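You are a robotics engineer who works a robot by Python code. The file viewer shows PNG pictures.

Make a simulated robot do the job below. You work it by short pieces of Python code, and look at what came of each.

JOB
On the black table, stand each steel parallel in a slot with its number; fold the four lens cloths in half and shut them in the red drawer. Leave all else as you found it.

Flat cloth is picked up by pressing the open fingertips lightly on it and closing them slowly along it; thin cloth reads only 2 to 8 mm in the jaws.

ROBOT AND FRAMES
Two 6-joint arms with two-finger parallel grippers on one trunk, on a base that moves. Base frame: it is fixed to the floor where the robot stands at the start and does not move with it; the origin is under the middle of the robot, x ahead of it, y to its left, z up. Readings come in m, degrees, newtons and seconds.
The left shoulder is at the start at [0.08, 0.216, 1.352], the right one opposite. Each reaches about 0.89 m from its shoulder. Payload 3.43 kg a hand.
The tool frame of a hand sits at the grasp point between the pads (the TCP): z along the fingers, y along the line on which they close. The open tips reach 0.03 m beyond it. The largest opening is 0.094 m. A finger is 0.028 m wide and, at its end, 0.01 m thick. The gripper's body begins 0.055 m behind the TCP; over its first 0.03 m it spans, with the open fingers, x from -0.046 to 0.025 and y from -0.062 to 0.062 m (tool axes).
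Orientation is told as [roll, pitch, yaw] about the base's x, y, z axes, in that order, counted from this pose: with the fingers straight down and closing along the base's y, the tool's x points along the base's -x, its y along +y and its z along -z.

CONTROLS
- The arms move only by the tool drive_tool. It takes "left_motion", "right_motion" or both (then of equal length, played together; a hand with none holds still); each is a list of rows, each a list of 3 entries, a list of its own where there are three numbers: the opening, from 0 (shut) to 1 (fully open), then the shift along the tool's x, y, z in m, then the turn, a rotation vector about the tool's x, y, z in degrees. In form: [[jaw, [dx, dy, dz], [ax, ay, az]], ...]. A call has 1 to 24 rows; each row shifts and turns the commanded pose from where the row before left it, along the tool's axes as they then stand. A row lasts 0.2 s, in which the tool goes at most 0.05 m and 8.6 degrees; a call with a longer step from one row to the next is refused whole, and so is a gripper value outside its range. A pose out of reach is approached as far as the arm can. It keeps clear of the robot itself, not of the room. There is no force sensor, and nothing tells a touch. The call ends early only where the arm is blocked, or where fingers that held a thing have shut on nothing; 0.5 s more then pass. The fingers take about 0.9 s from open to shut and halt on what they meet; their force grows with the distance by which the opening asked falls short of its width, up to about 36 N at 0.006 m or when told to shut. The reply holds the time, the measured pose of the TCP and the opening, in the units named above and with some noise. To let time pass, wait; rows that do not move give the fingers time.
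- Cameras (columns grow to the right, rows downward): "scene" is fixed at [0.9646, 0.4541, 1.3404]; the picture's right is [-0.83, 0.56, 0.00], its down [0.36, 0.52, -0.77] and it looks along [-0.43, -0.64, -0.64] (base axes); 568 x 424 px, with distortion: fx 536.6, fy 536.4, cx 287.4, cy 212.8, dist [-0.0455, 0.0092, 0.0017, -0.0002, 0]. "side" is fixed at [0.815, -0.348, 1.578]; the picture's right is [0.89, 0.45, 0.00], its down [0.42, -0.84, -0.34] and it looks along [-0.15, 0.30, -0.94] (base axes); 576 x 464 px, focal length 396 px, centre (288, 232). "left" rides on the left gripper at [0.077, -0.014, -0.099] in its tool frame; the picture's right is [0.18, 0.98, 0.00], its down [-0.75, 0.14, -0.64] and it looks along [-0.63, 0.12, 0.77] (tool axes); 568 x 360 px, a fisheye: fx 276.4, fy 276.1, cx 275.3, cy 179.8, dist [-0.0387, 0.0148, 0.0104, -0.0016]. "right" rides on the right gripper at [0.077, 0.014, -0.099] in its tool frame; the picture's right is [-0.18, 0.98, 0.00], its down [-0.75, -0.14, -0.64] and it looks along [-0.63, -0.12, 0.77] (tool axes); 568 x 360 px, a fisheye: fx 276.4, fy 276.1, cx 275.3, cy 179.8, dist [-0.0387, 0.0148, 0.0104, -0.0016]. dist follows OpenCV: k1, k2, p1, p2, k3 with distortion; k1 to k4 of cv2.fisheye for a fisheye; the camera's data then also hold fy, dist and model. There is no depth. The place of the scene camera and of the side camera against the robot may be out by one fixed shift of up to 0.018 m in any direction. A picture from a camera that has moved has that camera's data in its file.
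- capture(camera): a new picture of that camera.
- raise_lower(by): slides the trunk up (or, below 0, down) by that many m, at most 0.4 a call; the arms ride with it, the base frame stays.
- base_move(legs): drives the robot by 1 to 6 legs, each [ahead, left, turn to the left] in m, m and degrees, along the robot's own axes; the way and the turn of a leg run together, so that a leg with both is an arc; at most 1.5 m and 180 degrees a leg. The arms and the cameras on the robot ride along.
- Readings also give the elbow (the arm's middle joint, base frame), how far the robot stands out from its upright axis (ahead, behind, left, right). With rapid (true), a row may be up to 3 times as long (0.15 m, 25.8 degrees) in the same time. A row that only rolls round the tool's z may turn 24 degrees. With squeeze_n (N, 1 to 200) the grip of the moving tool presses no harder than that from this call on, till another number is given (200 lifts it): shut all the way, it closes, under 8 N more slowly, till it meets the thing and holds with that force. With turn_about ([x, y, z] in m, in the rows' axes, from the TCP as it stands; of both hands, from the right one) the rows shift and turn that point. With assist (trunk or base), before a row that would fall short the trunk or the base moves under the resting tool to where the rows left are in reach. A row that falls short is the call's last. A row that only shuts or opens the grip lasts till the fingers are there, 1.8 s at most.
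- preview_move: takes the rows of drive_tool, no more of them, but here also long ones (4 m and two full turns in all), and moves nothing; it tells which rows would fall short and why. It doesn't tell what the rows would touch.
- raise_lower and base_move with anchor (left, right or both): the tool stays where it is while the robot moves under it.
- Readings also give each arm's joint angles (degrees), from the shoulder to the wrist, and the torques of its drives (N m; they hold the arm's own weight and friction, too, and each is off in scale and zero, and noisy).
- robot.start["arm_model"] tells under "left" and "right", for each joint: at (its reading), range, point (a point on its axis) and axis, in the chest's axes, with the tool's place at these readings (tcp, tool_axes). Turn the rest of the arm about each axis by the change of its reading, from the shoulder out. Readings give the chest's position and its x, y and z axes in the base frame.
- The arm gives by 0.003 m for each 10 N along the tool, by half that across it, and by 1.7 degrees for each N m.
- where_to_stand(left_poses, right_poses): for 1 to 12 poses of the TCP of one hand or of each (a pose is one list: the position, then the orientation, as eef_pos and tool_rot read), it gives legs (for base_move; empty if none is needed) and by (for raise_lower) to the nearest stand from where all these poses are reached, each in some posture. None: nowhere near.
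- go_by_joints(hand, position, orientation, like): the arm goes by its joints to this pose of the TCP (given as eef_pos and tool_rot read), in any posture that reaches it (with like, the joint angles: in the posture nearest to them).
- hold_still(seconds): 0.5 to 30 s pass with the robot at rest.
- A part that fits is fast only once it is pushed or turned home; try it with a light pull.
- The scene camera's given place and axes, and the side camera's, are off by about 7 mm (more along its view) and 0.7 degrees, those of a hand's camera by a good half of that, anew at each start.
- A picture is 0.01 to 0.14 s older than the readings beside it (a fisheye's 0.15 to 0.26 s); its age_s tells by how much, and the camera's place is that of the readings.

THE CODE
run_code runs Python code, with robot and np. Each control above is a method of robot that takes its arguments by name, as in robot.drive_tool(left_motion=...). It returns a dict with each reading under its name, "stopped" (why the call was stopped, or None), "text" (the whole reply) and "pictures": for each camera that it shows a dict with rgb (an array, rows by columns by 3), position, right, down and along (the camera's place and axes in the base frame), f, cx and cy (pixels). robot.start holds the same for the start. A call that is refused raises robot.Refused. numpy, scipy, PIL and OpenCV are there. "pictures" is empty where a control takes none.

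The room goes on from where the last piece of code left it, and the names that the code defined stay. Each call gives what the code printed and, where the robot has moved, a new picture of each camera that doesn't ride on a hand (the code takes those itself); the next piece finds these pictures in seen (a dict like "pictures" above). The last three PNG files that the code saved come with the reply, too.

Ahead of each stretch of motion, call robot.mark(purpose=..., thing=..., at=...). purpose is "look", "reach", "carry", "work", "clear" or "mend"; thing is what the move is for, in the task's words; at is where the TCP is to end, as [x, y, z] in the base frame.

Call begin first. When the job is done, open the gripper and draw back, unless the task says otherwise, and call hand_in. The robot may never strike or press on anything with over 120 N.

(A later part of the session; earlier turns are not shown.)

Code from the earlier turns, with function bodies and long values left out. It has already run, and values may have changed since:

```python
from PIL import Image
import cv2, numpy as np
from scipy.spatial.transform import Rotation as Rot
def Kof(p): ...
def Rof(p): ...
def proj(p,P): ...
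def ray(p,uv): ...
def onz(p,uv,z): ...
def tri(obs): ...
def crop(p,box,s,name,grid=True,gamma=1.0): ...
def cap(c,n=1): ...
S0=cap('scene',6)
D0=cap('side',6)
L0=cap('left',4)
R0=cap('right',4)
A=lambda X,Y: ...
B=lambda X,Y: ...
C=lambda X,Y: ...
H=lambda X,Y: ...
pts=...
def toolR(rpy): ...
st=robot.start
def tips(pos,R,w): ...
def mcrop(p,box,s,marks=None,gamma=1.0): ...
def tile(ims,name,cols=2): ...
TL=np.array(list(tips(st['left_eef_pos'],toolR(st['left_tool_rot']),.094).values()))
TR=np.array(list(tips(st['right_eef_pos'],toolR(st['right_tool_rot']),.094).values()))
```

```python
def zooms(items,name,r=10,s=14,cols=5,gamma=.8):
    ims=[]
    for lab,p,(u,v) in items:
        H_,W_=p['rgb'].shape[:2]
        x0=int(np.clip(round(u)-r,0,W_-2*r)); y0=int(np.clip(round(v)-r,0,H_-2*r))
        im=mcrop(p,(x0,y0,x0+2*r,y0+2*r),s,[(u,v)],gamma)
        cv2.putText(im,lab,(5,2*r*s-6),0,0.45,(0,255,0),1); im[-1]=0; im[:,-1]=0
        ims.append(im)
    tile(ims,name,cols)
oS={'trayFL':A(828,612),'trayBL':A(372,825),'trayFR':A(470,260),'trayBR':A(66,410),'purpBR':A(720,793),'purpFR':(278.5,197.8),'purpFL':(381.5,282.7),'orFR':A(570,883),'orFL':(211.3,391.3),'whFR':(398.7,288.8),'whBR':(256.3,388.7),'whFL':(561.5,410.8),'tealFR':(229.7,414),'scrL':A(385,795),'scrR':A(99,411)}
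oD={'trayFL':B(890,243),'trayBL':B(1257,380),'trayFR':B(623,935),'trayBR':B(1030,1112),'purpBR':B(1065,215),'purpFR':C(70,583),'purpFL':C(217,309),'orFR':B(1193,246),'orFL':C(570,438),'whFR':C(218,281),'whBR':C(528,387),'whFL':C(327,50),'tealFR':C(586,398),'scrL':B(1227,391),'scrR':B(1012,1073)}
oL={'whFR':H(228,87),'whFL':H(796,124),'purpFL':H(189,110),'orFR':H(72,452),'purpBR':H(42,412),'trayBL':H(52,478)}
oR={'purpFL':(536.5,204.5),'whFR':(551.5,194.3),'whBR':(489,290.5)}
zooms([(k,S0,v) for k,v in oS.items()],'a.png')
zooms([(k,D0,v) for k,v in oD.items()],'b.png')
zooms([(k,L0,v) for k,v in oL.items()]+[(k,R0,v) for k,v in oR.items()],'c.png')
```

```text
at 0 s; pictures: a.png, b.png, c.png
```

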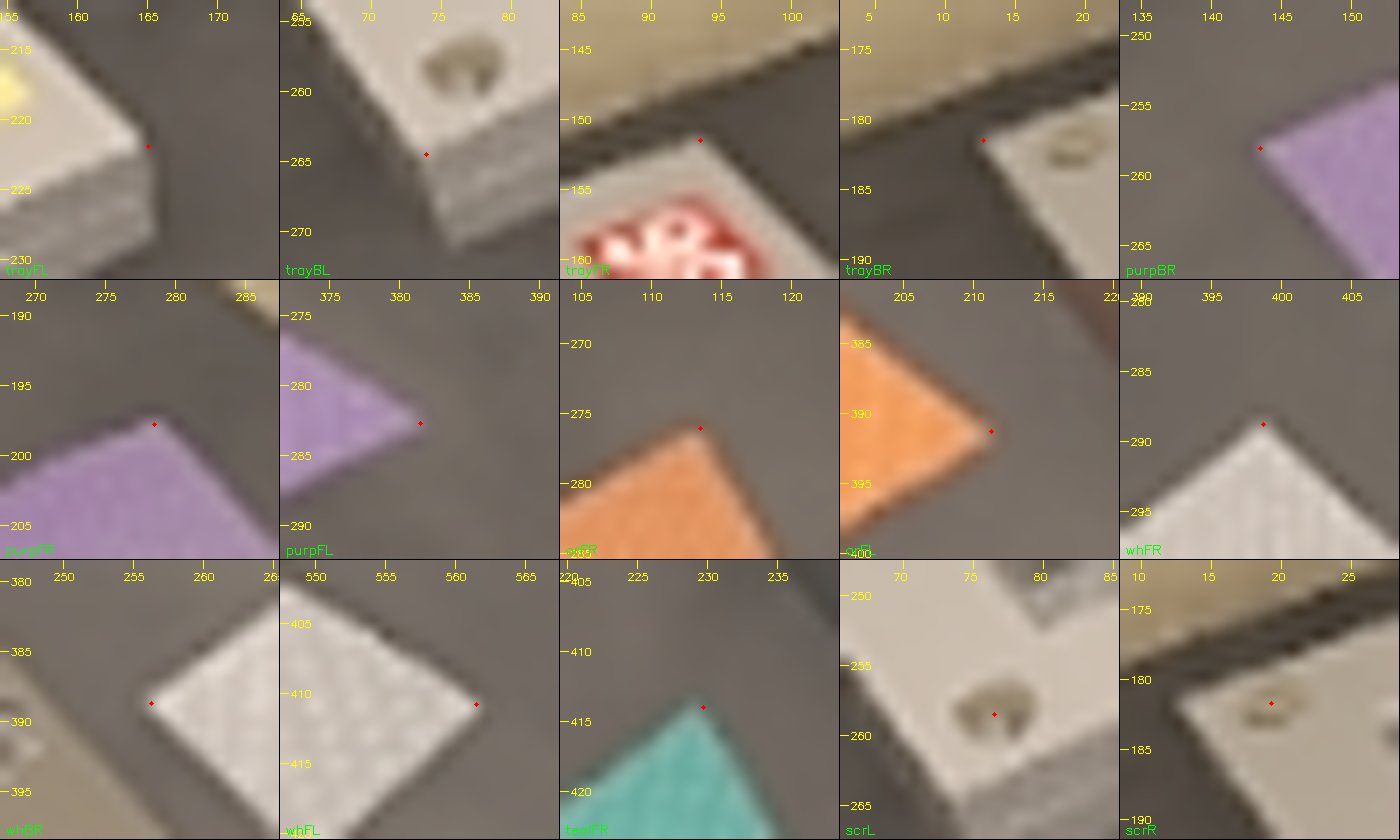

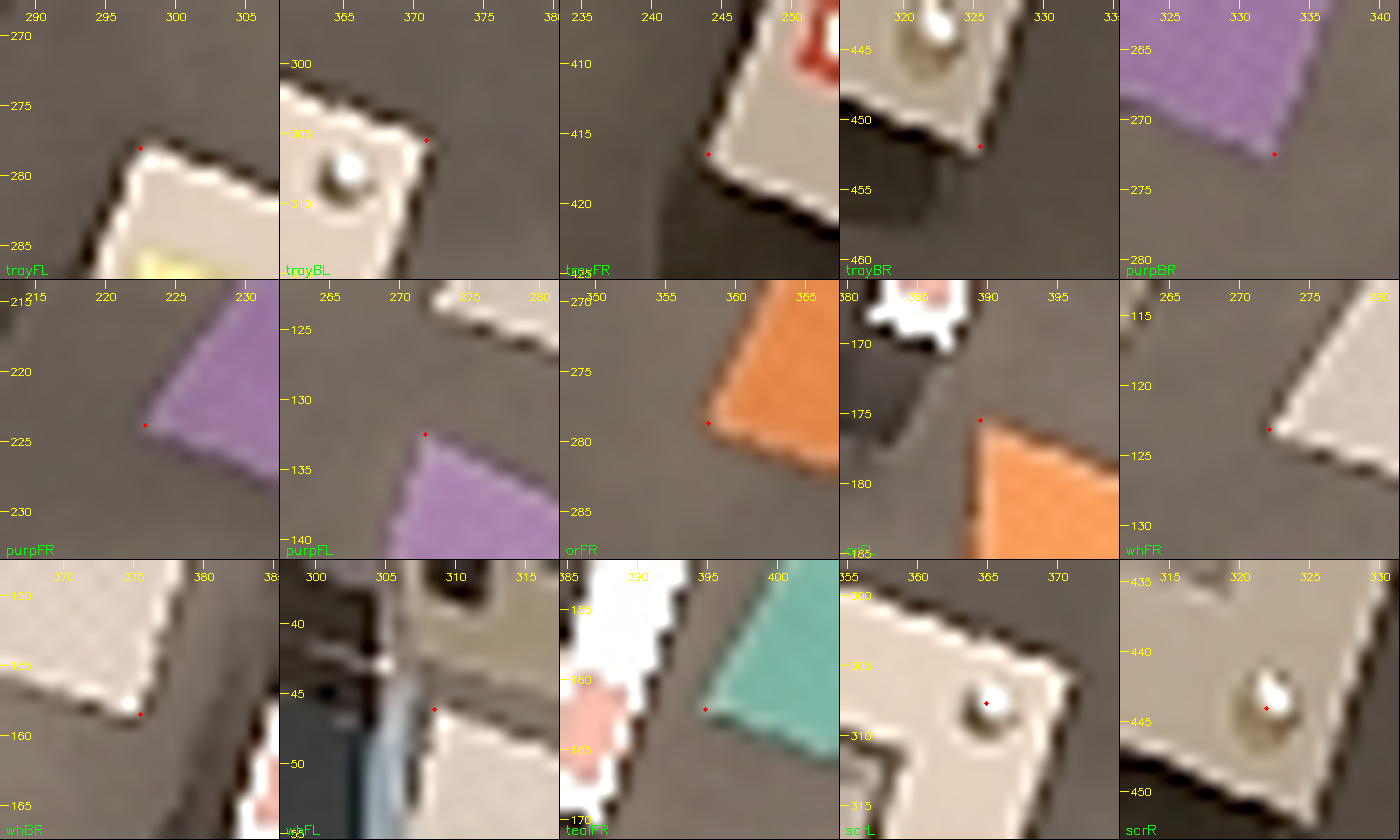

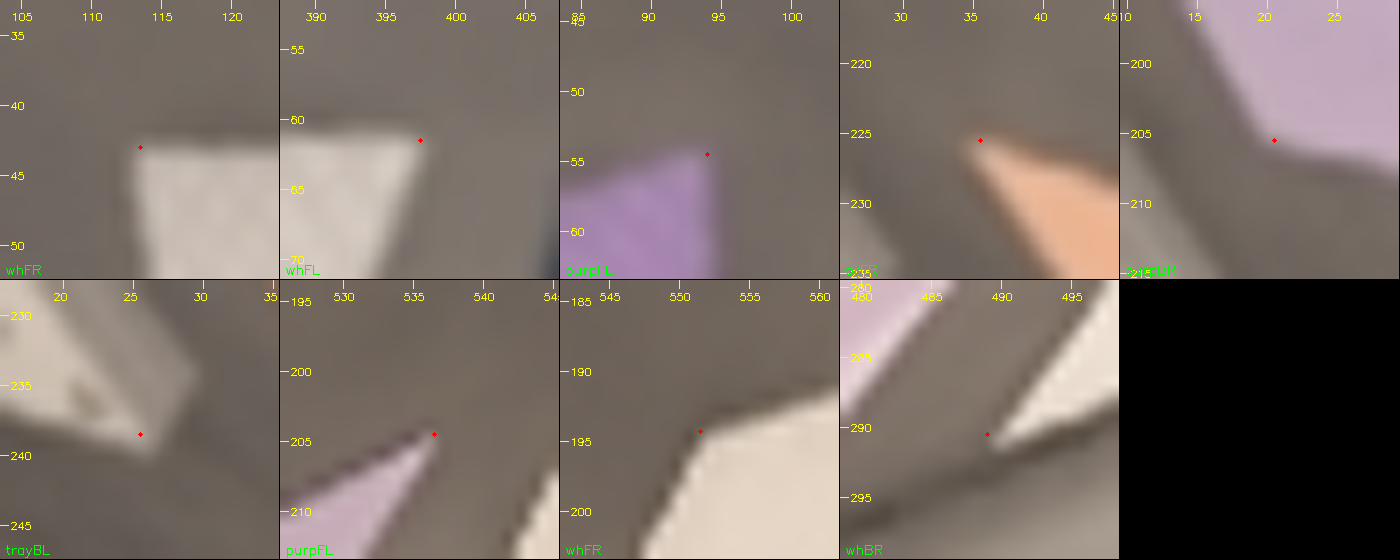

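```python
from scipy.optimize import least_squares
oS.update({'trayFL':(165.2,222),'trayBL':(73.7,264.5),'trayFR':(93.4,151.2),'trayBR':(12.2,181.5),'purpBR':(143.1,258),'purpFR':(278.7,197.3),'purpFL':(381.9,282.6),'orFR':(113.4,275.8),'orFL':(211.5,391.3),'whFR':(398.7,288.5),'whBR':(256.1,388.8),'whFL':(562,411),'tealFR':(229.2,413.3),'scrL':(76.5,258.2),'scrR':(19.4,181.9)})
oD.update({'trayFL':(297.4,277.6),'trayBL':(371.2,305.5),'trayFR':(243.8,416.8),'trayBR':(325.4,452.7),'purpBR':(332.5,272.8),'purpFR':(222.6,224.1),'purpFL':(271.9,132.3),'orFR':(357.7,279.2),'orFL':(389.5,175.4),'whFR':(272.1,123.4),'whBR':(375.3,158.7),'whFL':(308.4,45.9),'tealFR':(394.5,162.5),'scrL':(365.1,308.2),'scrR':(322,444.7)})
oL.update({'whFR':(112.9,42.7),'whFL':(398,61.1),'purpFL':(94.3,54.1),'orFR':(34.3,225.2),'purpBR':(19.8,206),'trayBL':(26.6,240)})
oR.update({'purpFL':(536.8,204.3),'whFR':(551.4,194.4),'whBR':(489,291.8)})
def hp(r,h): return (np.array(r[h+'_eef_pos'],float),toolR(r[h+'_tool_rot']))
pL0=hp(st,'left'); pR0=hp(st,'right')
# observations: (camname, pic, kind, key, uv, sigma)
OBS=[]
for n,p,o in (('scene',S0,oS),('side',D0,oD),('left',L0,oL),('right',R0,oR)):
    for k,v in o.items(): OBS.append((n,p,'w',k,v,0.4 if n in('scene','side') else 0.6))
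for n,p,pose,sy,sx,uv,sg in [('scene',S0,pR0,-1,-1,(312.5,153.3),.7),('scene',S0,pR0,-1,1,(323.2,149.0),.7),('scene',S0,pR0,1,-1,(343.3,177.6),.8),
  ('scene',S0,pL0,-1,-1,(447.5,296.3),.8),('scene',S0,pL0,-1,1,(463,286.8),.8),('scene',S0,pL0,1,-1,(515,352.5),1.),
  ('side',D0,pL0,1,-1,(323.5,38.4),.6),('side',D0,pL0,1,1,(314,34.3),.8),('side',D0,pR0,1,-1,(175.5,191.8),.7),('side',D0,pR0,-1,-1,(150.6,229.3),1.),
  ('left',L0,pL0,-1,1,(182.5,100.8),.6),('left',L0,pL0,1,1,(359.7,132.3),.6),('left',L0,pL0,1,-1,(344.2,170.5),1.),
  ('right',R0,pR0,-1,1,(189.3,129),.6),('right',R0,pR0,-1,-1,(204,166.5),1.),('right',R0,pR0,1,1,(356,101),.8)]:
    OBS.append((n,p,'t',(pose,sy,sx,.094),uv,sg))
CAL={n:np.zeros(6) for n in('scene','side','left','right')}
def fix(p,n,c=None):
    c=CAL[n] if c is None else c
    R=Rof(p); u,_,vt=np.linalg.svd(R); R=u@vt
    q=dict(p); q['position']=np.array(p['position'])+R.T@c[:3]
    R2=Rot.from_rotvec(c[3:]).as_matrix()@R; q['right'],q['down'],q['along']=R2; return q
FG=np.array([0.013,0.0,0.03]); WP={}
GROUPS={'cloth':['purpBR','purpFR','purpFL','orFR','orFL','whFR','whBR','whFL','tealFR'],'tray':['trayFL','trayBL','trayFR','trayBR']}
def BA(verbose=True):
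    global FG
    names=list(CAL); keys=sorted({o[3] for o in OBS if o[2]=='w'})
    for k in keys:
        if k not in WP:
            ob=[(fix(o[1],o[0]),o[4]) for o in OBS if o[2]=='w' and o[3]==k]
            WP[k]=tri(ob)[0] if len(ob)>1 else onz(ob[0][0],ob[0][1],.8)[0]
    x0=np.concatenate([CAL[n] for n in names]+[FG]+[WP[k] for k in keys])
    def un(x): return {n:x[6*i:6*i+6] for i,n in enumerate(names)},x[24:27],{k:x[27+3*i:30+3*i] for i,k in enumerate(keys)}
    def res(x,det=False):
        c,fg,w=un(x); r=[]; cache={}
        for n,p,kind,k,uv,sg in OBS:
            if id(p) not in cache: cache[id(p)]=fix(p,n,c[n])
            if kind=='w': P=w[k]
            else:
                (pos,R),sy,sx,wd=k; P=pos+R@np.array([sx*fg[0],sy*(wd/2+fg[1]),fg[2]])
            r.append((proj(cache[id(p)],P)[0]-uv)/(1 if det else sg))
        if det: return r
        for n in names:
            a,b=(0.012,0.010) if n in('scene','side') else (0.003,0.006)
            r.append(c[n]/np.array([a]*3+[b]*3))
        r.append((fg-[0.013,0,0.03])/[.001,.0005,.0005])
        for g in GROUPS.values():
            z=np.array([w[k][2] for k in g if k in w]); r.append((z-z.mean())/0.0005)
        return np.concatenate(r)
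    s=least_squares(res,x0,x_scale=0.001,loss='soft_l1',f_scale=2)
    c,FG,w=un(s.x); CAL.update(c); WP.update(w)
    cov=np.linalg.inv(s.jac.T@s.jac); sd=np.sqrt(np.diag(cov))
    for n in names: print(n,CAL[n][:3]*1000,np.degrees(CAL[n][3:]))
    print('FG',FG,'cost',s.cost)
    if verbose:
        for i,k in enumerate(keys): print(k,WP[k],sd[27+3*i:30+3*i]*1000)
    for o,r in zip(OBS,res(s.x,True)):
        if np.abs(r).max()>1.0: print('res',o[0],o[3] if o[2]=='w' else o[3][1:],r)
BA()
```

```text
scene [  4.4904 -12.2755 -22.2089] [-0.2179  0.0121  0.1921]
side [  0.7809  11.1871 -11.5753] [-0.2145 -0.345   0.1959]
left [3.1349 0.9239 4.4385] [-0.0242 -0.1079  0.6484]
right [-0.0929  2.0754 -5.4297] [ 0.0306 -0.2471 -0.0893]
FG [0.0135 0.0006 0.0301] cost 15.760224909491988
orFL [0.839  0.1195 0.7996] [0.9833 0.9957 0.9638]
orFR [ 0.8688 -0.1291  0.7995] [1.0458 1.3351 0.9654]
purpBR [ 0.8181 -0.1401  0.7995] [0.9795 1.2839 0.9573]
purpFL [0.5528 0.1001 0.7995] [0.5366 0.6341 0.8673]
purpFR [ 0.5658 -0.1501  0.7997] [0.9064 1.1049 0.9576]
scrL [ 0.9041 -0.1795  0.8137] [1.1264 1.4906 1.3735]
scrR [ 0.9296 -0.4304  0.8129] [1.3522 1.9801 1.6893]
tealFR [0.8358 0.1559 0.7995] [0.98   0.9333 0.9618]
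trayBL [ 0.9119 -0.1692  0.8131] [1.132  1.4478 1.2187]
trayBR [ 0.9401 -0.4389  0.813 ] [1.37   1.977  1.3185]
trayFL [ 0.7601 -0.1842  0.8128] [0.9864 1.3167 1.2303]
trayFR [ 0.7876 -0.4532  0.8131] [1.2767 1.856  1.2936]
whBR [0.7935 0.1456 0.7994] [0.8886 0.8427 0.959 ]
whFL [0.5162 0.3713 0.7995] [0.6385 0.6904 0.8858]
whFR [0.5415 0.1222 0.7996] [0.5271 0.6094 0.8743]
res side (1, 1, 0.094) [-1.1401 -0.1122]
at 0 s; pictures: none, as the robot has not moved
```

```python
def ortho(p,z,xr,yr,res=0.0005,gamma=.8,grid=0.05,name=None,marks=None):
    # picture: up = +x, left = +y
    xs=np.arange(xr[1],xr[0],-res); ys=np.arange(yr[1],yr[0],-res)
    X,Y=np.meshgrid(xs,ys,indexing='ij'); P=np.c_[X.ravel(),Y.ravel(),np.full(X.size,z)]
    uv=proj(p,P).astype(np.float32).reshape(X.shape+(2,))
    im=cv2.remap(p['rgb'],uv[...,0],uv[...,1],cv2.INTER_CUBIC)
    raw=im.copy()
    im=(255*(im/255.)**gamma).astype(np.uint8)
    if grid:
        for x in np.arange(np.ceil(xr[0]/grid)*grid,xr[1],grid):
            r=int(round((xr[1]-x)/res)); cv2.line(im,(0,r),(10,r),(255,255,0),1); cv2.putText(im,'%.3f'%x,(12,r+4),0,0.38,(255,255,0),1)
            for y in np.arange(np.ceil(yr[0]/grid)*grid,yr[1],grid):
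                c=int(round((yr[1]-y)/res)); cv2.drawMarker(im,(c,r),(0,255,255),cv2.MARKER_CROSS,5,1)
        for y in np.arange(np.ceil(yr[0]/grid)*grid,yr[1],grid):
            c=int(round((yr[1]-y)/res)); cv2.line(im,(c,0),(c,10),(255,255,0),1); cv2.putText(im,'%.3f'%y,(c-20,22),0,0.38,(255,255,0),1)
    if marks is not None:
        for poly in marks:
            q=np.array([[(yr[1]-b)/res,(xr[1]-a)/res] for a,b in np.array(poly)[:,:2]])
            cv2.polylines(im,[np.round(q*16).astype(np.int32)],True,(255,0,0),1,cv2.LINE_AA,4)
    if name: Image.fromarray(im).save(name)
    return im
Sf,Df=fix(S0,'scene'),fix(D0,'side')
ortho(Df,0.799,(0.35,1.25),(-0.65,0.55),0.0009,name='a.png')
ortho(Df,0.813,(0.72,0.98),(-0.48,-0.14),0.00025,grid=0.02,name='b.png')
ortho(Sf,0.813,(0.72,0.98),(-0.48,-0.14),0.00025,grid=0.02,name='c.png')
```

```text
at 0 s; pictures: a.png, b.png, c.png
```

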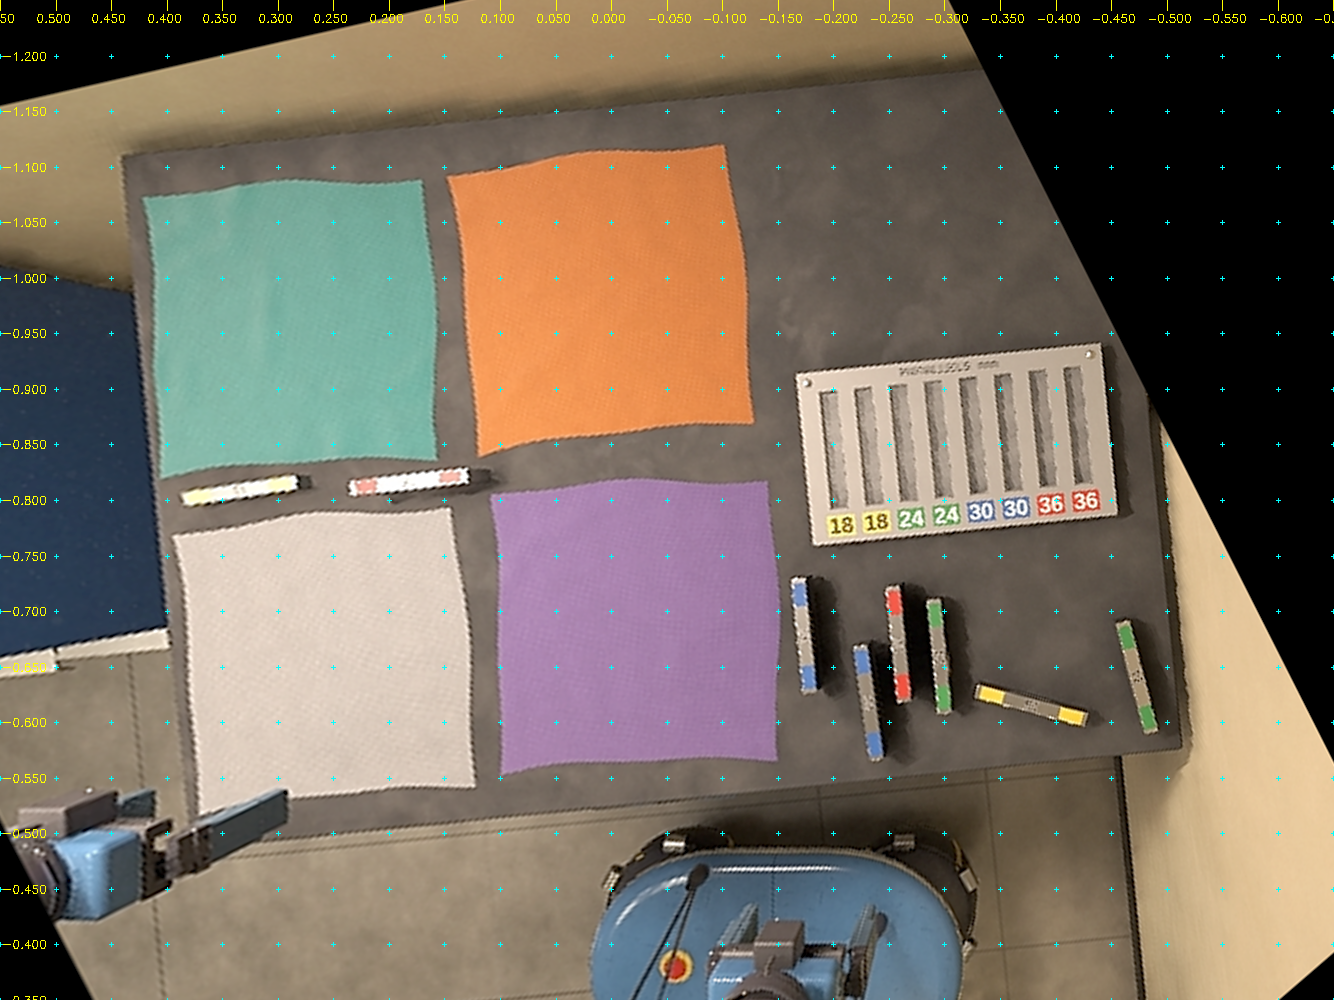

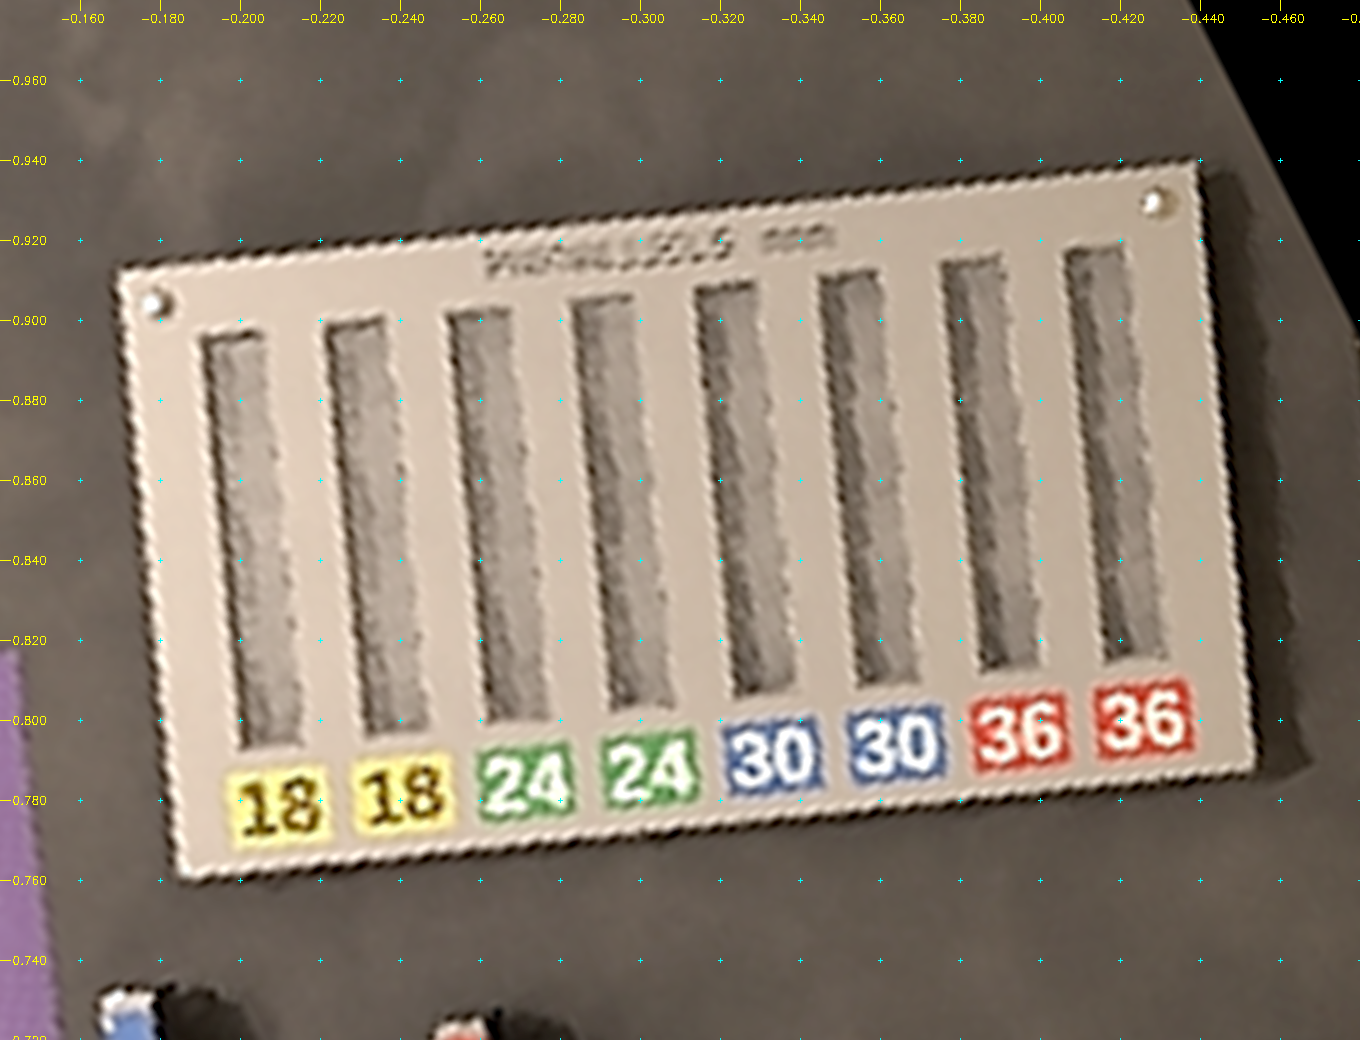

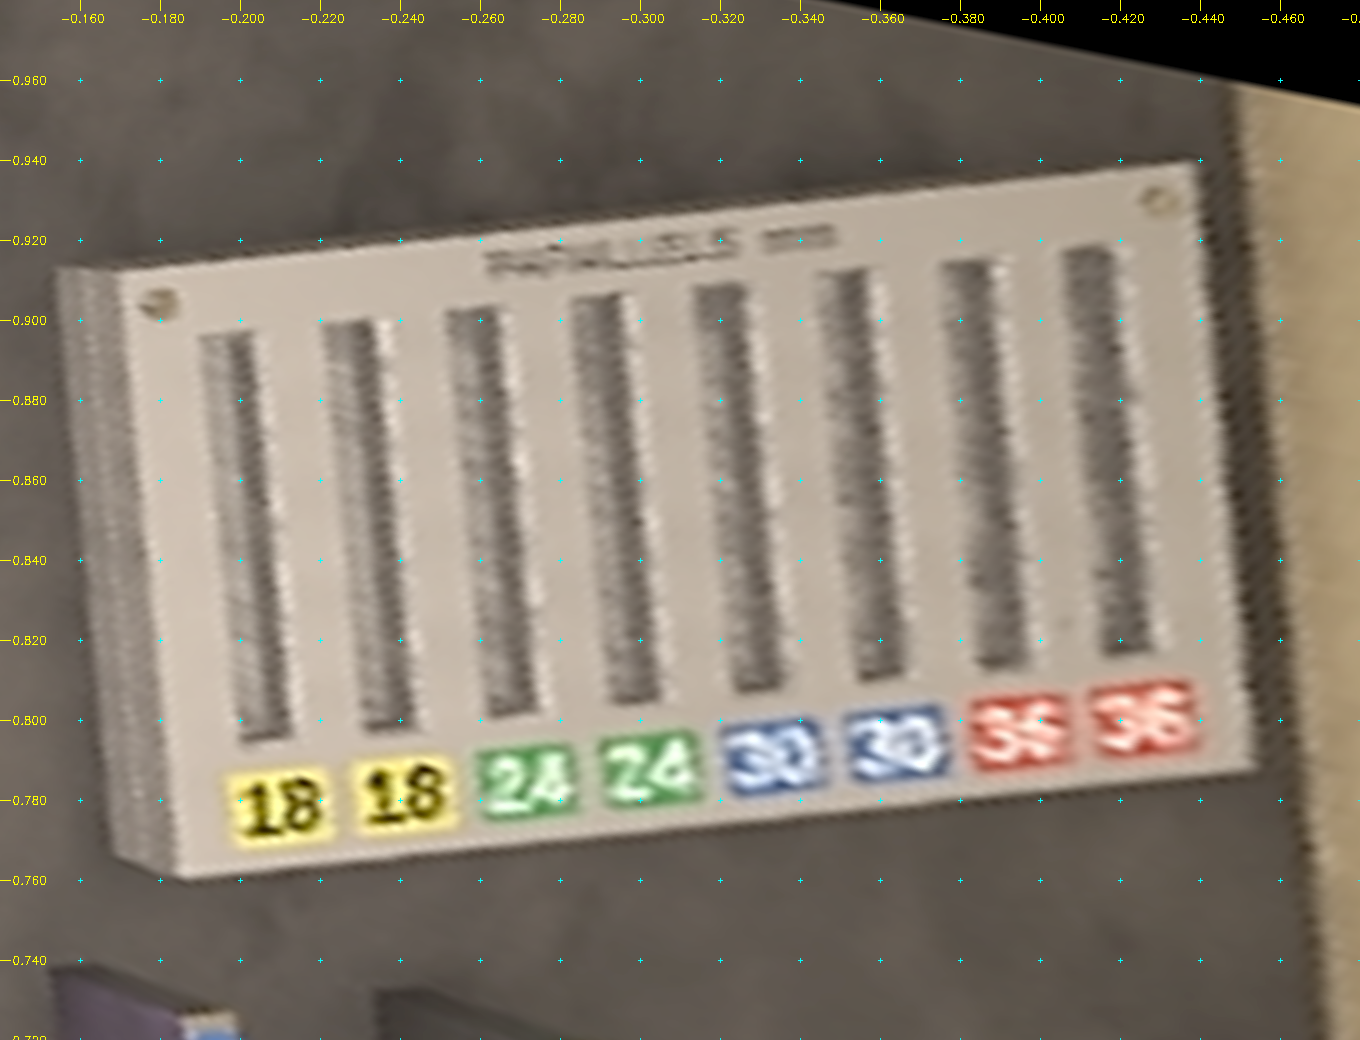

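```python
Lf,Rf=fix(L0,'left'),fix(R0,'right')
ZT=0.798
# table frame: u ahead (into table), v left
ang=np.degrees(np.arctan2(*( (WP['trayBL']+WP['trayBR']-WP['trayFL']-WP['trayFR'])[[1,0]] ))); d=WP['trayFL']+WP['trayBL']-WP['trayFR']-WP['trayBR']; print(ang,np.degrees(np.arctan2(-d[0],d[1])))
TH=5.85
U=np.array([np.cos(np.radians(TH)),np.sin(np.radians(TH)),0]); V=np.array([-U[1],U[0],0]); Z=np.array([0,0,1.])
TM=np.array([U,V,Z])
def T(P): return np.array(P)@TM.T
def W(u,v=None,z=None):
    q=np.array(u,float) if v is None else np.array([u,v,z],float); return q@TM
for k in WP: print(k,T(WP[k]))
print('table corners',T(onz(Df,[B(46,808),C(1040,256)],ZT)),T(onz(Lf,[H(831,65),H(10,70),H(450,5)],ZT)))
print('right wall base',T(onz(Df,[(0,299),(141,359)],0)),T(onz(Sf,[(368,247),(440,203),(500,167)],0)),T(onz(Rf,[H(318,0),H(385,165)],0)))
print('cab floor corner',T(onz(Rf,[(506,52.5)],0)),T(onz(Lf,[H(820,128)],0)))
crop(L0,(380,30,568,360),4,'a.png',gamma=.6)
crop(D0,(340,0,576,140),5,'b.png',gamma=.6)
crop(D0,(0,270,200,464),5,'c.png',gamma=.8)
```

```text
5.500427713718983 5.9035905106910835
orFL [0.8468 0.0333 0.7996]
orFR [ 0.8511 -0.217   0.7995]
purpBR [ 0.7995 -0.2228  0.7995]
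purpFL [0.5601 0.0432 0.7995]
purpFR [ 0.5475 -0.2069  0.7997]
scrL [ 0.8811 -0.2707  0.8137]
scrR [ 0.8809 -0.5229  0.8129]
tealFR [0.8474 0.0699 0.7995]
trayBL [ 0.8899 -0.2613  0.8131]
trayBR [ 0.8905 -0.5324  0.813 ]
trayFL [ 0.7373 -0.2607  0.8128]
trayFR [ 0.7373 -0.5311  0.8131]
whBR [0.8042 0.064  0.7994]
whFL [0.5513 0.3168 0.7995]
whFR [0.5512 0.0664 0.7996]
table corners [[ 0.5218 -0.569   0.798 ]
 [ 1.1498  0.3267  0.798 ]] [[ 0.5213  0.3269  0.798 ]
 [ 0.5194 -0.0885  0.798 ]
 [ 0.5213  0.1683  0.798 ]]
right wall base [[-0.3853 -0.5793  0.    ]
 [ 0.2471 -0.5803  0.    ]] [[-0.17   -0.5675  0.    ]
 [-0.5947 -0.5604  0.    ]
 [-1.0221 -0.5497  0.    ]] [[ 0.2152 -0.5689  0.    ]
 [ 0.5527 -0.5755  0.    ]]
cab floor corner [[0.6847 0.7312 0.    ]] [[0.6997 0.7642 0.    ]]
at 0 s; pictures: a.png, b.png, c.png
```

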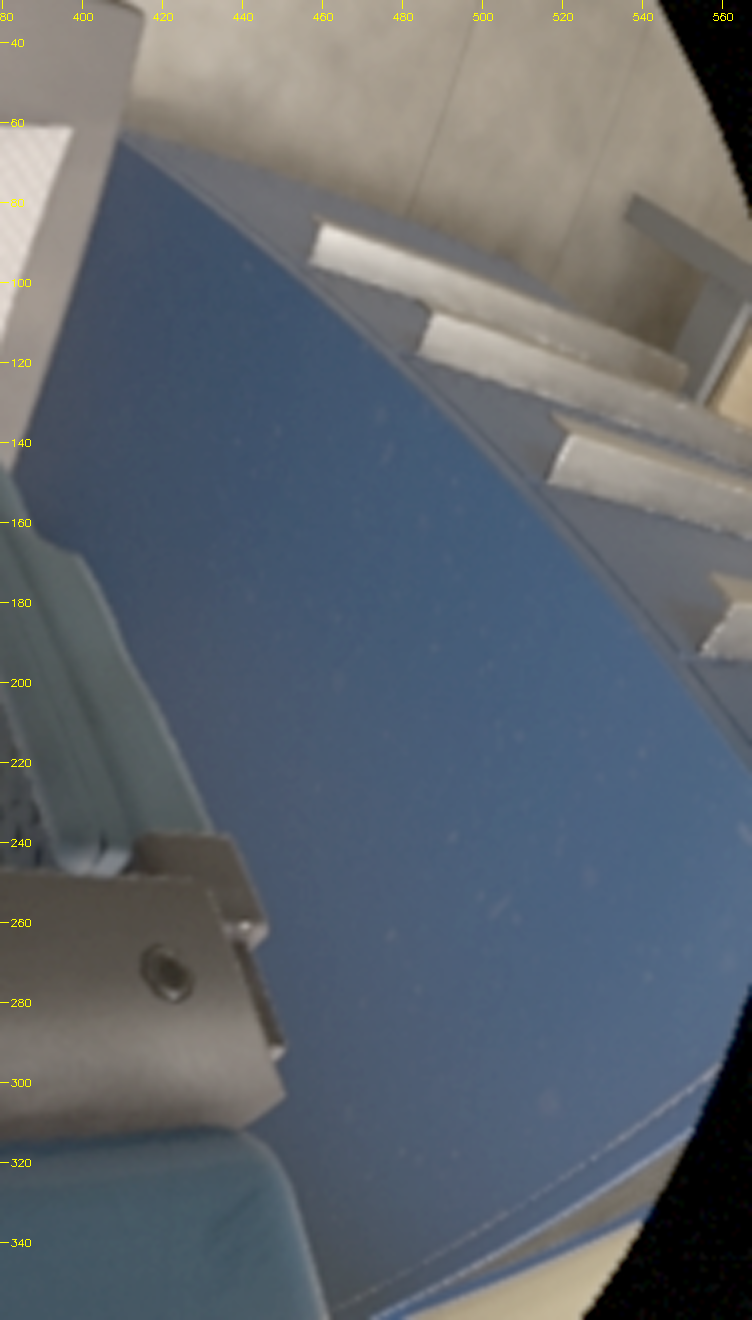

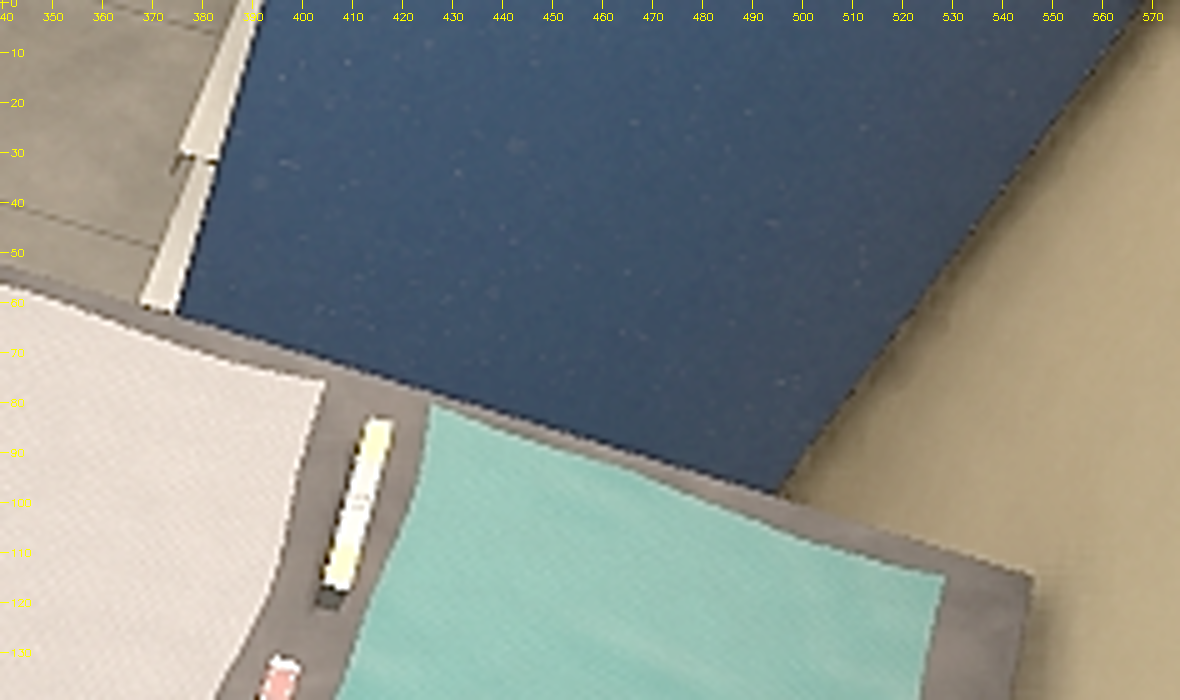

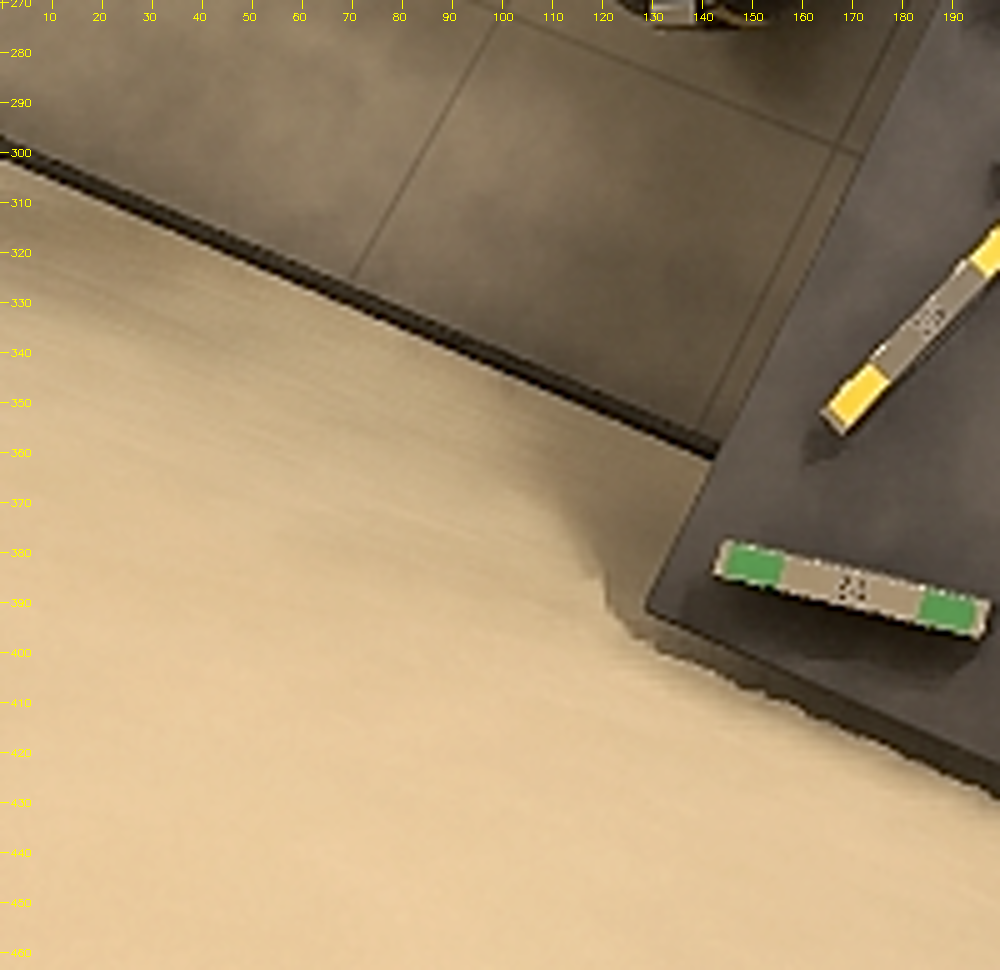

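```python
crop(D0,(0,0,240,290),4,'a.png',gamma=.6)
crop(L0,(0,0,200,70),6,'b.png',gamma=.6)
crop(S0,(295,60,400,190),8,'c.png',gamma=.8)
print(robot.where_to_stand(left_poses=[[0.81,0.31,0.84,0,0,-84],[0.85,-0.205,0.86,0,0,6]],right_poses=[[0.82,0.17,0.85,0,0,96],[0.87,-0.42,0.86,0,0,6],[0.64,-0.47,0.84,0,0,12],[0.62,-0.23,0.84,0,0,6]]))
```

```text
{'stopped': None, 'text': 'legs: None\nby: None', 'legs': None, 'by': None, 'pictures': {}}
at 0 s; pictures: scene, side, a.png, b.png, c.png
```

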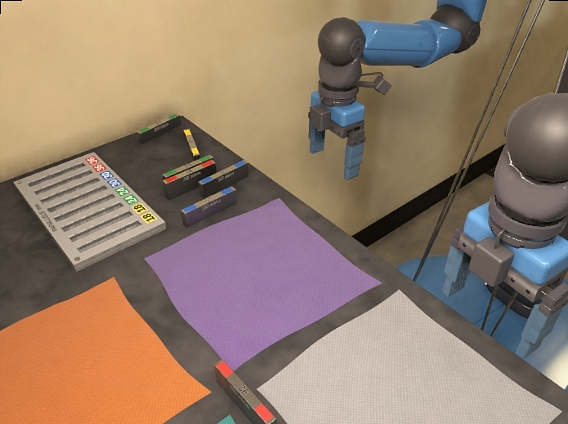

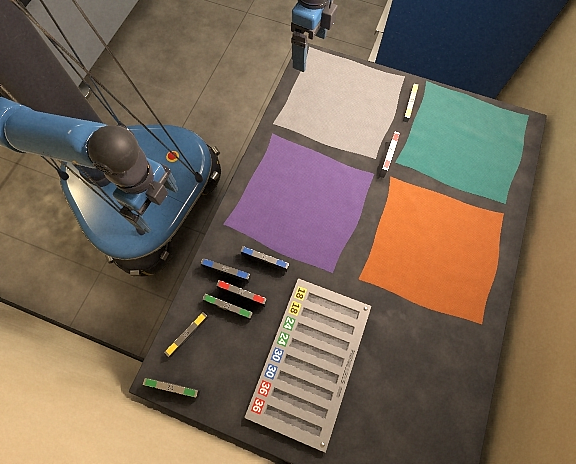

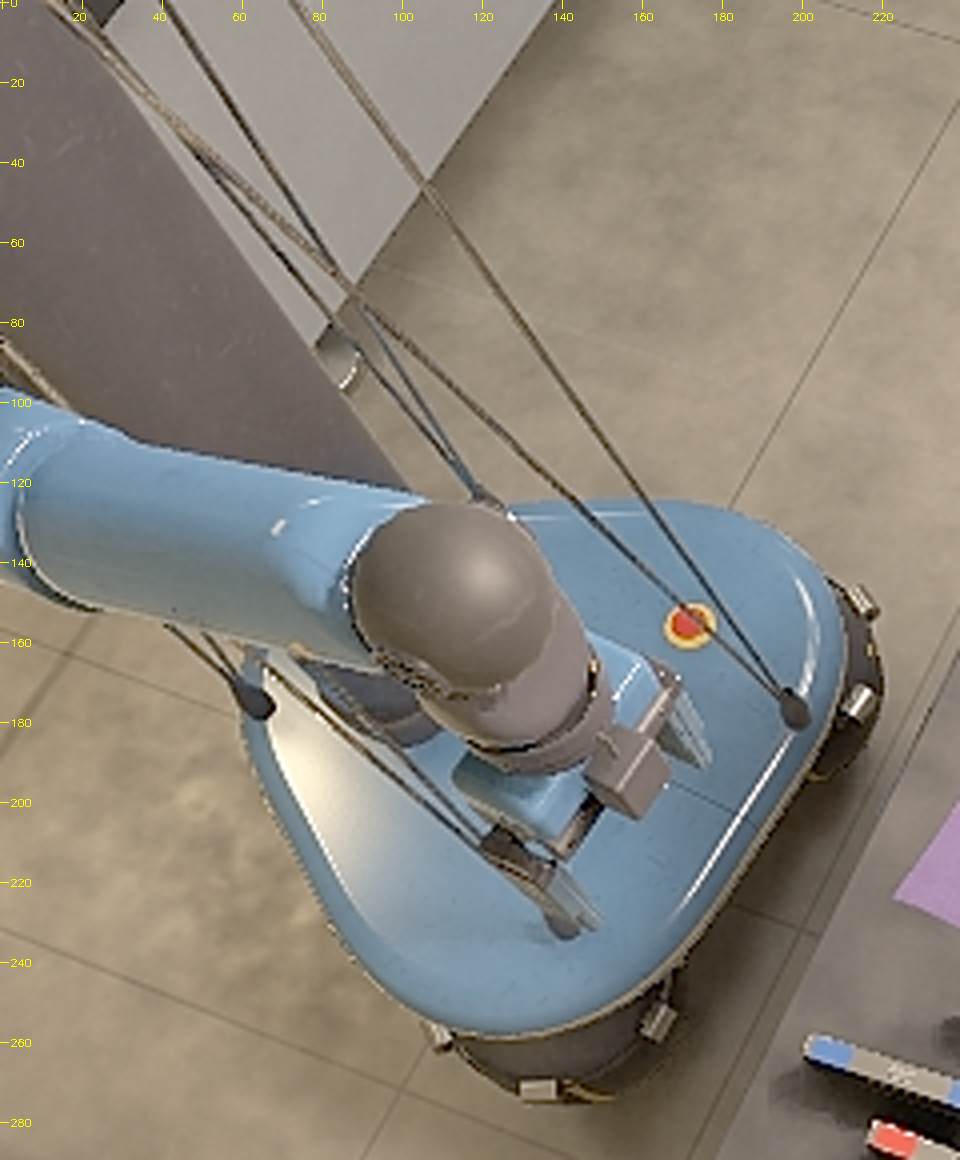

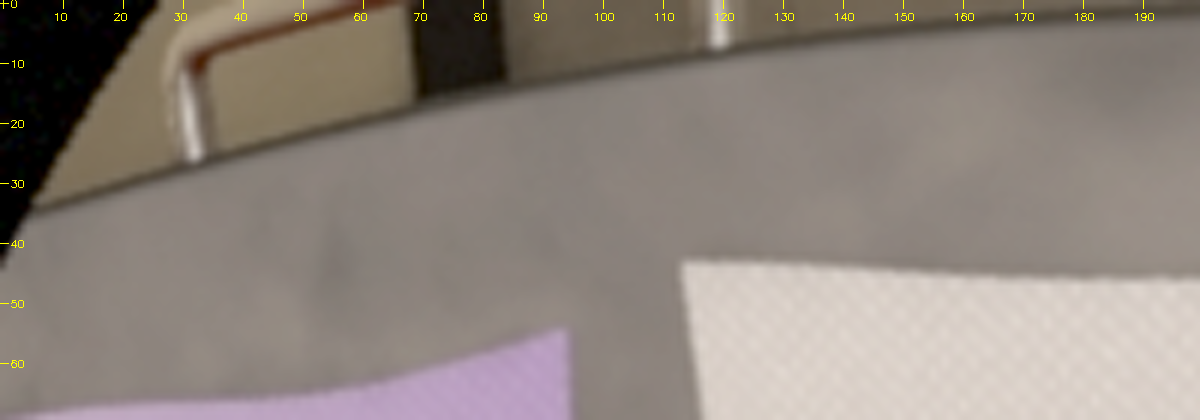

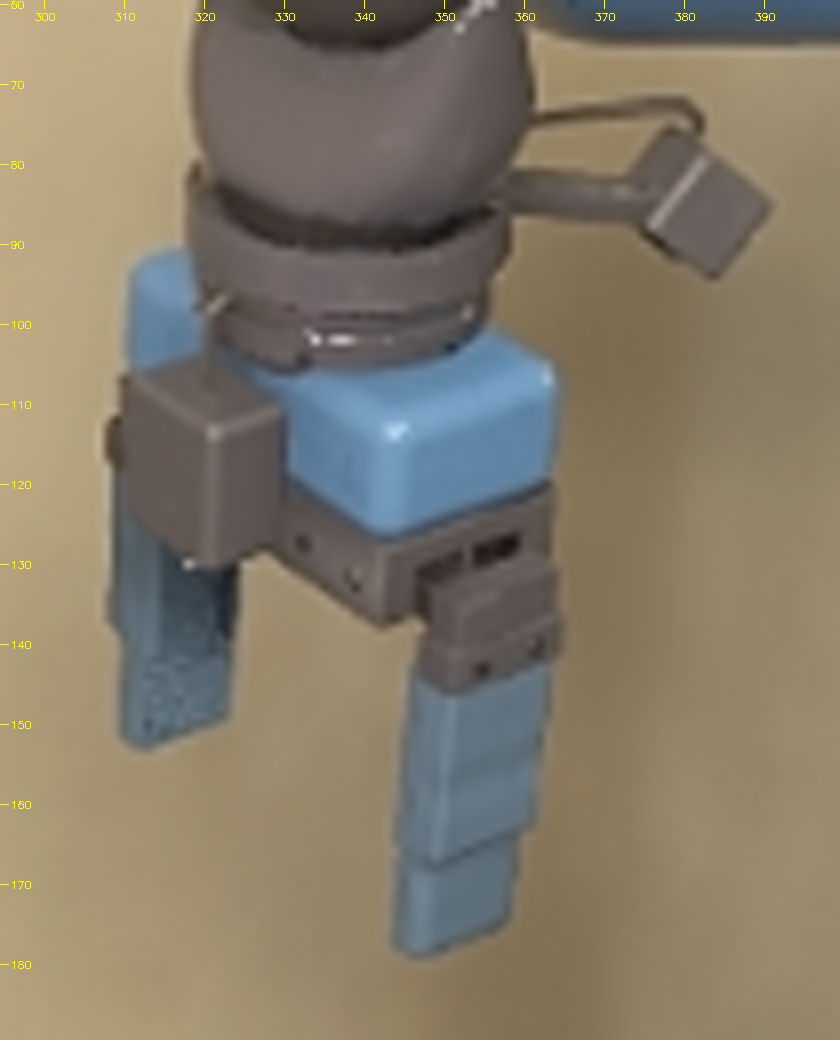

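```python
def plane(p,a,b):
    d=ray(p,[a,b]); n=np.cross(d[0],d[1]); n/=np.linalg.norm(n); return n,n@p['position']
def line_at(pl1,pl2,zs):
    return np.array([np.linalg.solve(np.array([pl1[0],pl2[0],Z]),[pl1[1],pl2[1],z]) for z in zs])
zs=[0.25,0.5,0.7,0.8,1.0,1.2]
print('FL wire1',line_at(plane(Df,(195,172),(73,0)),plane(Sf,(491.5,335),(516,292)),zs))
print('FL wire2',line_at(plane(Df,(195,172),(12,0)),plane(Sf,(482,330),(496.5,285)),zs))
print('FR wire1',line_at(plane(Df,(120,212),(60,163)),plane(Sf,(414,280),(543,0)),zs))
print('FR wire2',line_at(plane(Df,(125,207),(97,180)),plane(Sf,(414,280),(530,0)),zs))
print('anchors',onz(Df,[(197.5,176.5),(140,231)],0.22))
# handle: left post in both hand cameras
pl=plane(Lf,(119,0),(119.5,7)); 
for uv in [(487.5,143),(490,118)]:
    d=ray(Rf,uv)[0]
    for uu in (0.52,0.53,0.54,0.48,0.49):
        t=(uu-Rf['position']@U)/(d@U); P=Rf['position']+t*d; print(uv,T(P),proj(Lf,P))
def onu(p,uv,uu):
    D=ray(p,uv); t=(uu-p['position']@U)/(D@U); return p['position']+D*t[:,None]
print('drawer front',T(onu(Rf,[H(415,367),H(720,301),(559,106),(450,188),(567,152),(460,208),(567,172)],0.525)))
print('handle right corner',T(onu(Lf,[(30.5,9)],0.485)))
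# gripper body
Rr=pR0[1]
for uv in [(342.5,137.5),(363.5,120),(342.5,126)]:
    d=ray(Sf,uv)[0]; o=Rr.T@(Sf['position']-pR0[0]); dd=Rr.T@d
    for x in(-0.023,0.023): t=(x-o[0])/dd[0]; print(uv,o+t*dd)
```

```text
FL wire1 [[ 0.2332  0.1095  0.25  ]
 [ 0.17    0.1126  0.5   ]
 [ 0.1195  0.1151  0.7   ]
 [ 0.0942  0.1164  0.8   ]
 [ 0.0437  0.1189  1.    ]
 [-0.0069  0.1214  1.2   ]]
FL wire2 [[ 0.2372  0.118   0.25  ]
 [ 0.1793  0.0808  0.5   ]
 [ 0.1329  0.051   0.7   ]
 [ 0.1097  0.0361  0.8   ]
 [ 0.0634  0.0063  1.    ]
 [ 0.017  -0.0235  1.2   ]]
FR wire1 [[ 0.1669 -0.1578  0.25  ]
 [ 0.0888 -0.156   0.5   ]
 [ 0.0263 -0.1544  0.7   ]
 [-0.0049 -0.1537  0.8   ]
 [-0.0674 -0.1522  1.    ]
 [-0.1299 -0.1507  1.2   ]]
FR wire2 [[ 0.1804 -0.1466  0.25  ]
 [ 0.1297 -0.139   0.5   ]
 [ 0.0891 -0.133   0.7   ]
 [ 0.0689 -0.1299  0.8   ]
 [ 0.0283 -0.1239  1.    ]
 [-0.0123 -0.1178  1.2   ]]
anchors [[ 0.1916  0.1325  0.22  ]
 [ 0.1213 -0.1547  0.22  ]]
(487.5, 143) [0.52   0.0043 0.7208] [[101.7382   7.9152]]
(487.5, 143) [0.53   0.0149 0.7095] [[114.2015  13.26  ]]
(487.5, 143) [0.54   0.0255 0.6983] [[126.2365  18.5417]]
(487.5, 143) [ 0.48   -0.0382  0.7658] [[ 47.7086 -13.9815]]
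(487.5, 143) [ 0.49   -0.0276  0.7546] [[61.838  -8.4336]]
(490, 118) [0.52   0.0455 0.6729] [[148.2062  -0.0807]]
(490, 118) [0.53   0.0582 0.6592] [[161.1929   5.3502]]
(490, 118) [0.54   0.071  0.6454] [[173.5446  10.7012]]
(490, 118) [ 0.48   -0.0055  0.7279] [[ 89.9825 -22.2117]]
(490, 118) [0.49   0.0072 0.7141] [[105.4676 -16.6511]]
drawer front [[ 0.525  -0.3501  0.6681]
 [ 0.525  -0.1521  0.6739]
 [ 0.525   0.2147  0.671 ]
 [ 0.525  -0.0774  0.7671]
 [ 0.525   0.1182  0.7677]
 [ 0.525  -0.0795  0.7943]
 [ 0.525   0.0854  0.7962]]
handle right corner [[ 0.485  -0.514   0.3586]]
(342.5, 137.5) [-0.023   0.0483 -0.0559]
(342.5, 137.5) [ 0.023  -0.0046 -0.0141]
(363.5, 120) [-0.023   0.0952 -0.1115]
(363.5, 120) [ 0.023   0.0465 -0.0745]
(342.5, 126) [-0.023   0.0461 -0.0772]
(342.5, 126) [ 0.023  -0.007  -0.0371]
at 0 s; pictures: none, as the robot has not moved
```

```python
def patches(p,z,c0,yaw0,col,res=0.0004):
    # centroid of the two coloured end patches on the plane z
    a=np.array([np.cos(np.radians(yaw0)),np.sin(np.radians(yaw0)),0]); b=np.array([-a[1],a[0],0])
    s=np.arange(-0.062,0.062,res); t=np.arange(-0.014,0.014,res)
    S_,T_=np.meshgrid(s,t); P=np.r_[c0[:2],z]+S_.reshape(-1,1)*a+T_.reshape(-1,1)*b
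    uv=proj(p,P).astype(np.float32).reshape(S_.shape+(2,))
    im=cv2.remap(p['rgb'],uv[...,0],uv[...,1],cv2.INTER_CUBIC); f=im.astype(float); R_,G_,B_=f[...,0],f[...,1],f[...,2]
    w={'r':R_-G_-(G_-B_).clip(0)*0,'g':G_-R_,'b':B_-R_,'y':G_-B_}[col]
    out=[]
    for sg in(-1,1):
        m=(S_*sg>0.015); ww=w*m; hi=np.percentile(w[m],97); lo=np.median(w[np.abs(S_)<0.015][w[np.abs(S_)<0.015]<1e9])
        ww=np.clip((w-(lo+0.35*(hi-lo)))/(0.3*(hi-lo)),0,1)*m
        n,lab=cv2.connectedComponents((ww>0).astype(np.uint8)); k=1+np.argmax([ww[lab==i].sum() for i in range(1,n)]); ww=ww*(lab==k)
        out.append(P[:, :].T@ww.ravel()/ww.sum())
    c=(out[0]+out[1])/2; d=out[1]-out[0]
    return c,np.degrees(np.arctan2(d[1],d[0])),np.linalg.norm(d),im
PAR={'b1':[30,'b',(0.683,-0.179),6],'b2':[30,'b',(0.625,-0.235),8],'r1':[36,'r',(0.677,-0.263),6],'g1':[24,'g',(0.664,-0.297),6],'y1':[18,'y',(0.62,-0.378),72],'g2':[24,'g',(0.646,-0.468),13],'r2':[36,'r',(0.817,0.16),96],'y2':[18,'y',(0.81,0.318),96]}
PP={}; ims=[]
for k,(h,col,c0,y0) in PAR.items():
    c,yw,L,im=patches(Df,ZT+h/1000,np.array(c0),y0,col); c,yw,L,im=patches(Df,ZT+h/1000,c,yw,col); PP[k]=(c,yw); ims.append(cv2.resize(im,None,fx=2,fy=2))
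    print(k,c,round(yw,1),round(L,4),'table',T(c),end=' ')
    if k!='y2':
        c2,yw2,L2,im2=patches(Sf,ZT+h/1000,c,yw,col); print('scene',(c2-c)*1000,round(yw2,1),round(L2,4)); ims.append(cv2.resize(im2,None,fx=2,fy=2))
tile(ims,'a.png',2)
```

```text
b1 [ 0.6831 -0.1805  0.828 ] 6.2 0.0717 table [ 0.6612 -0.2492  0.828 ] scene [-0.1302  0.1365 -0.    ] 6.2 0.0722
b2 [ 0.6253 -0.2362  0.828 ] 8.5 0.0722 table [ 0.598  -0.2987  0.828 ] scene [-0.1157 -0.259  -0.    ] 8.1 0.0722
r1 [ 0.6771 -0.2629  0.834 ] 5.8 0.0718 table [ 0.6467 -0.3306  0.834 ] scene [-0.2406  0.0527 -0.    ] 5.6 0.0722
g1 [ 0.6643 -0.2969  0.822 ] 5.8 0.0722 table [ 0.6306 -0.3631  0.822 ] scene [-0.2206 -0.3098 -0.    ] 5.6 0.0721
y1 [ 0.6199 -0.3775  0.816 ] 75.3 0.0721 table [ 0.5782 -0.4387  0.816 ] scene [-0.0339  0.0706  0.    ] 75.2 0.0716
g2 [ 0.6461 -0.4697  0.822 ] 14.6 0.072 table [ 0.5948 -0.5331  0.822 ] scene [ 0.7148  1.282  -0.    ] 14.5 0.0717
r2 [0.8172 0.1588 0.834 ] 96.3 0.0721 table [0.8291 0.0747 0.834 ] scene [-0.6676 -0.5238 -0.    ] 96.5 0.0723
y2 [0.8093 0.32   0.816 ] 98.7 0.0714 table [0.8377 0.2359 0.816 ]
at 0 s; pictures: a.png
```

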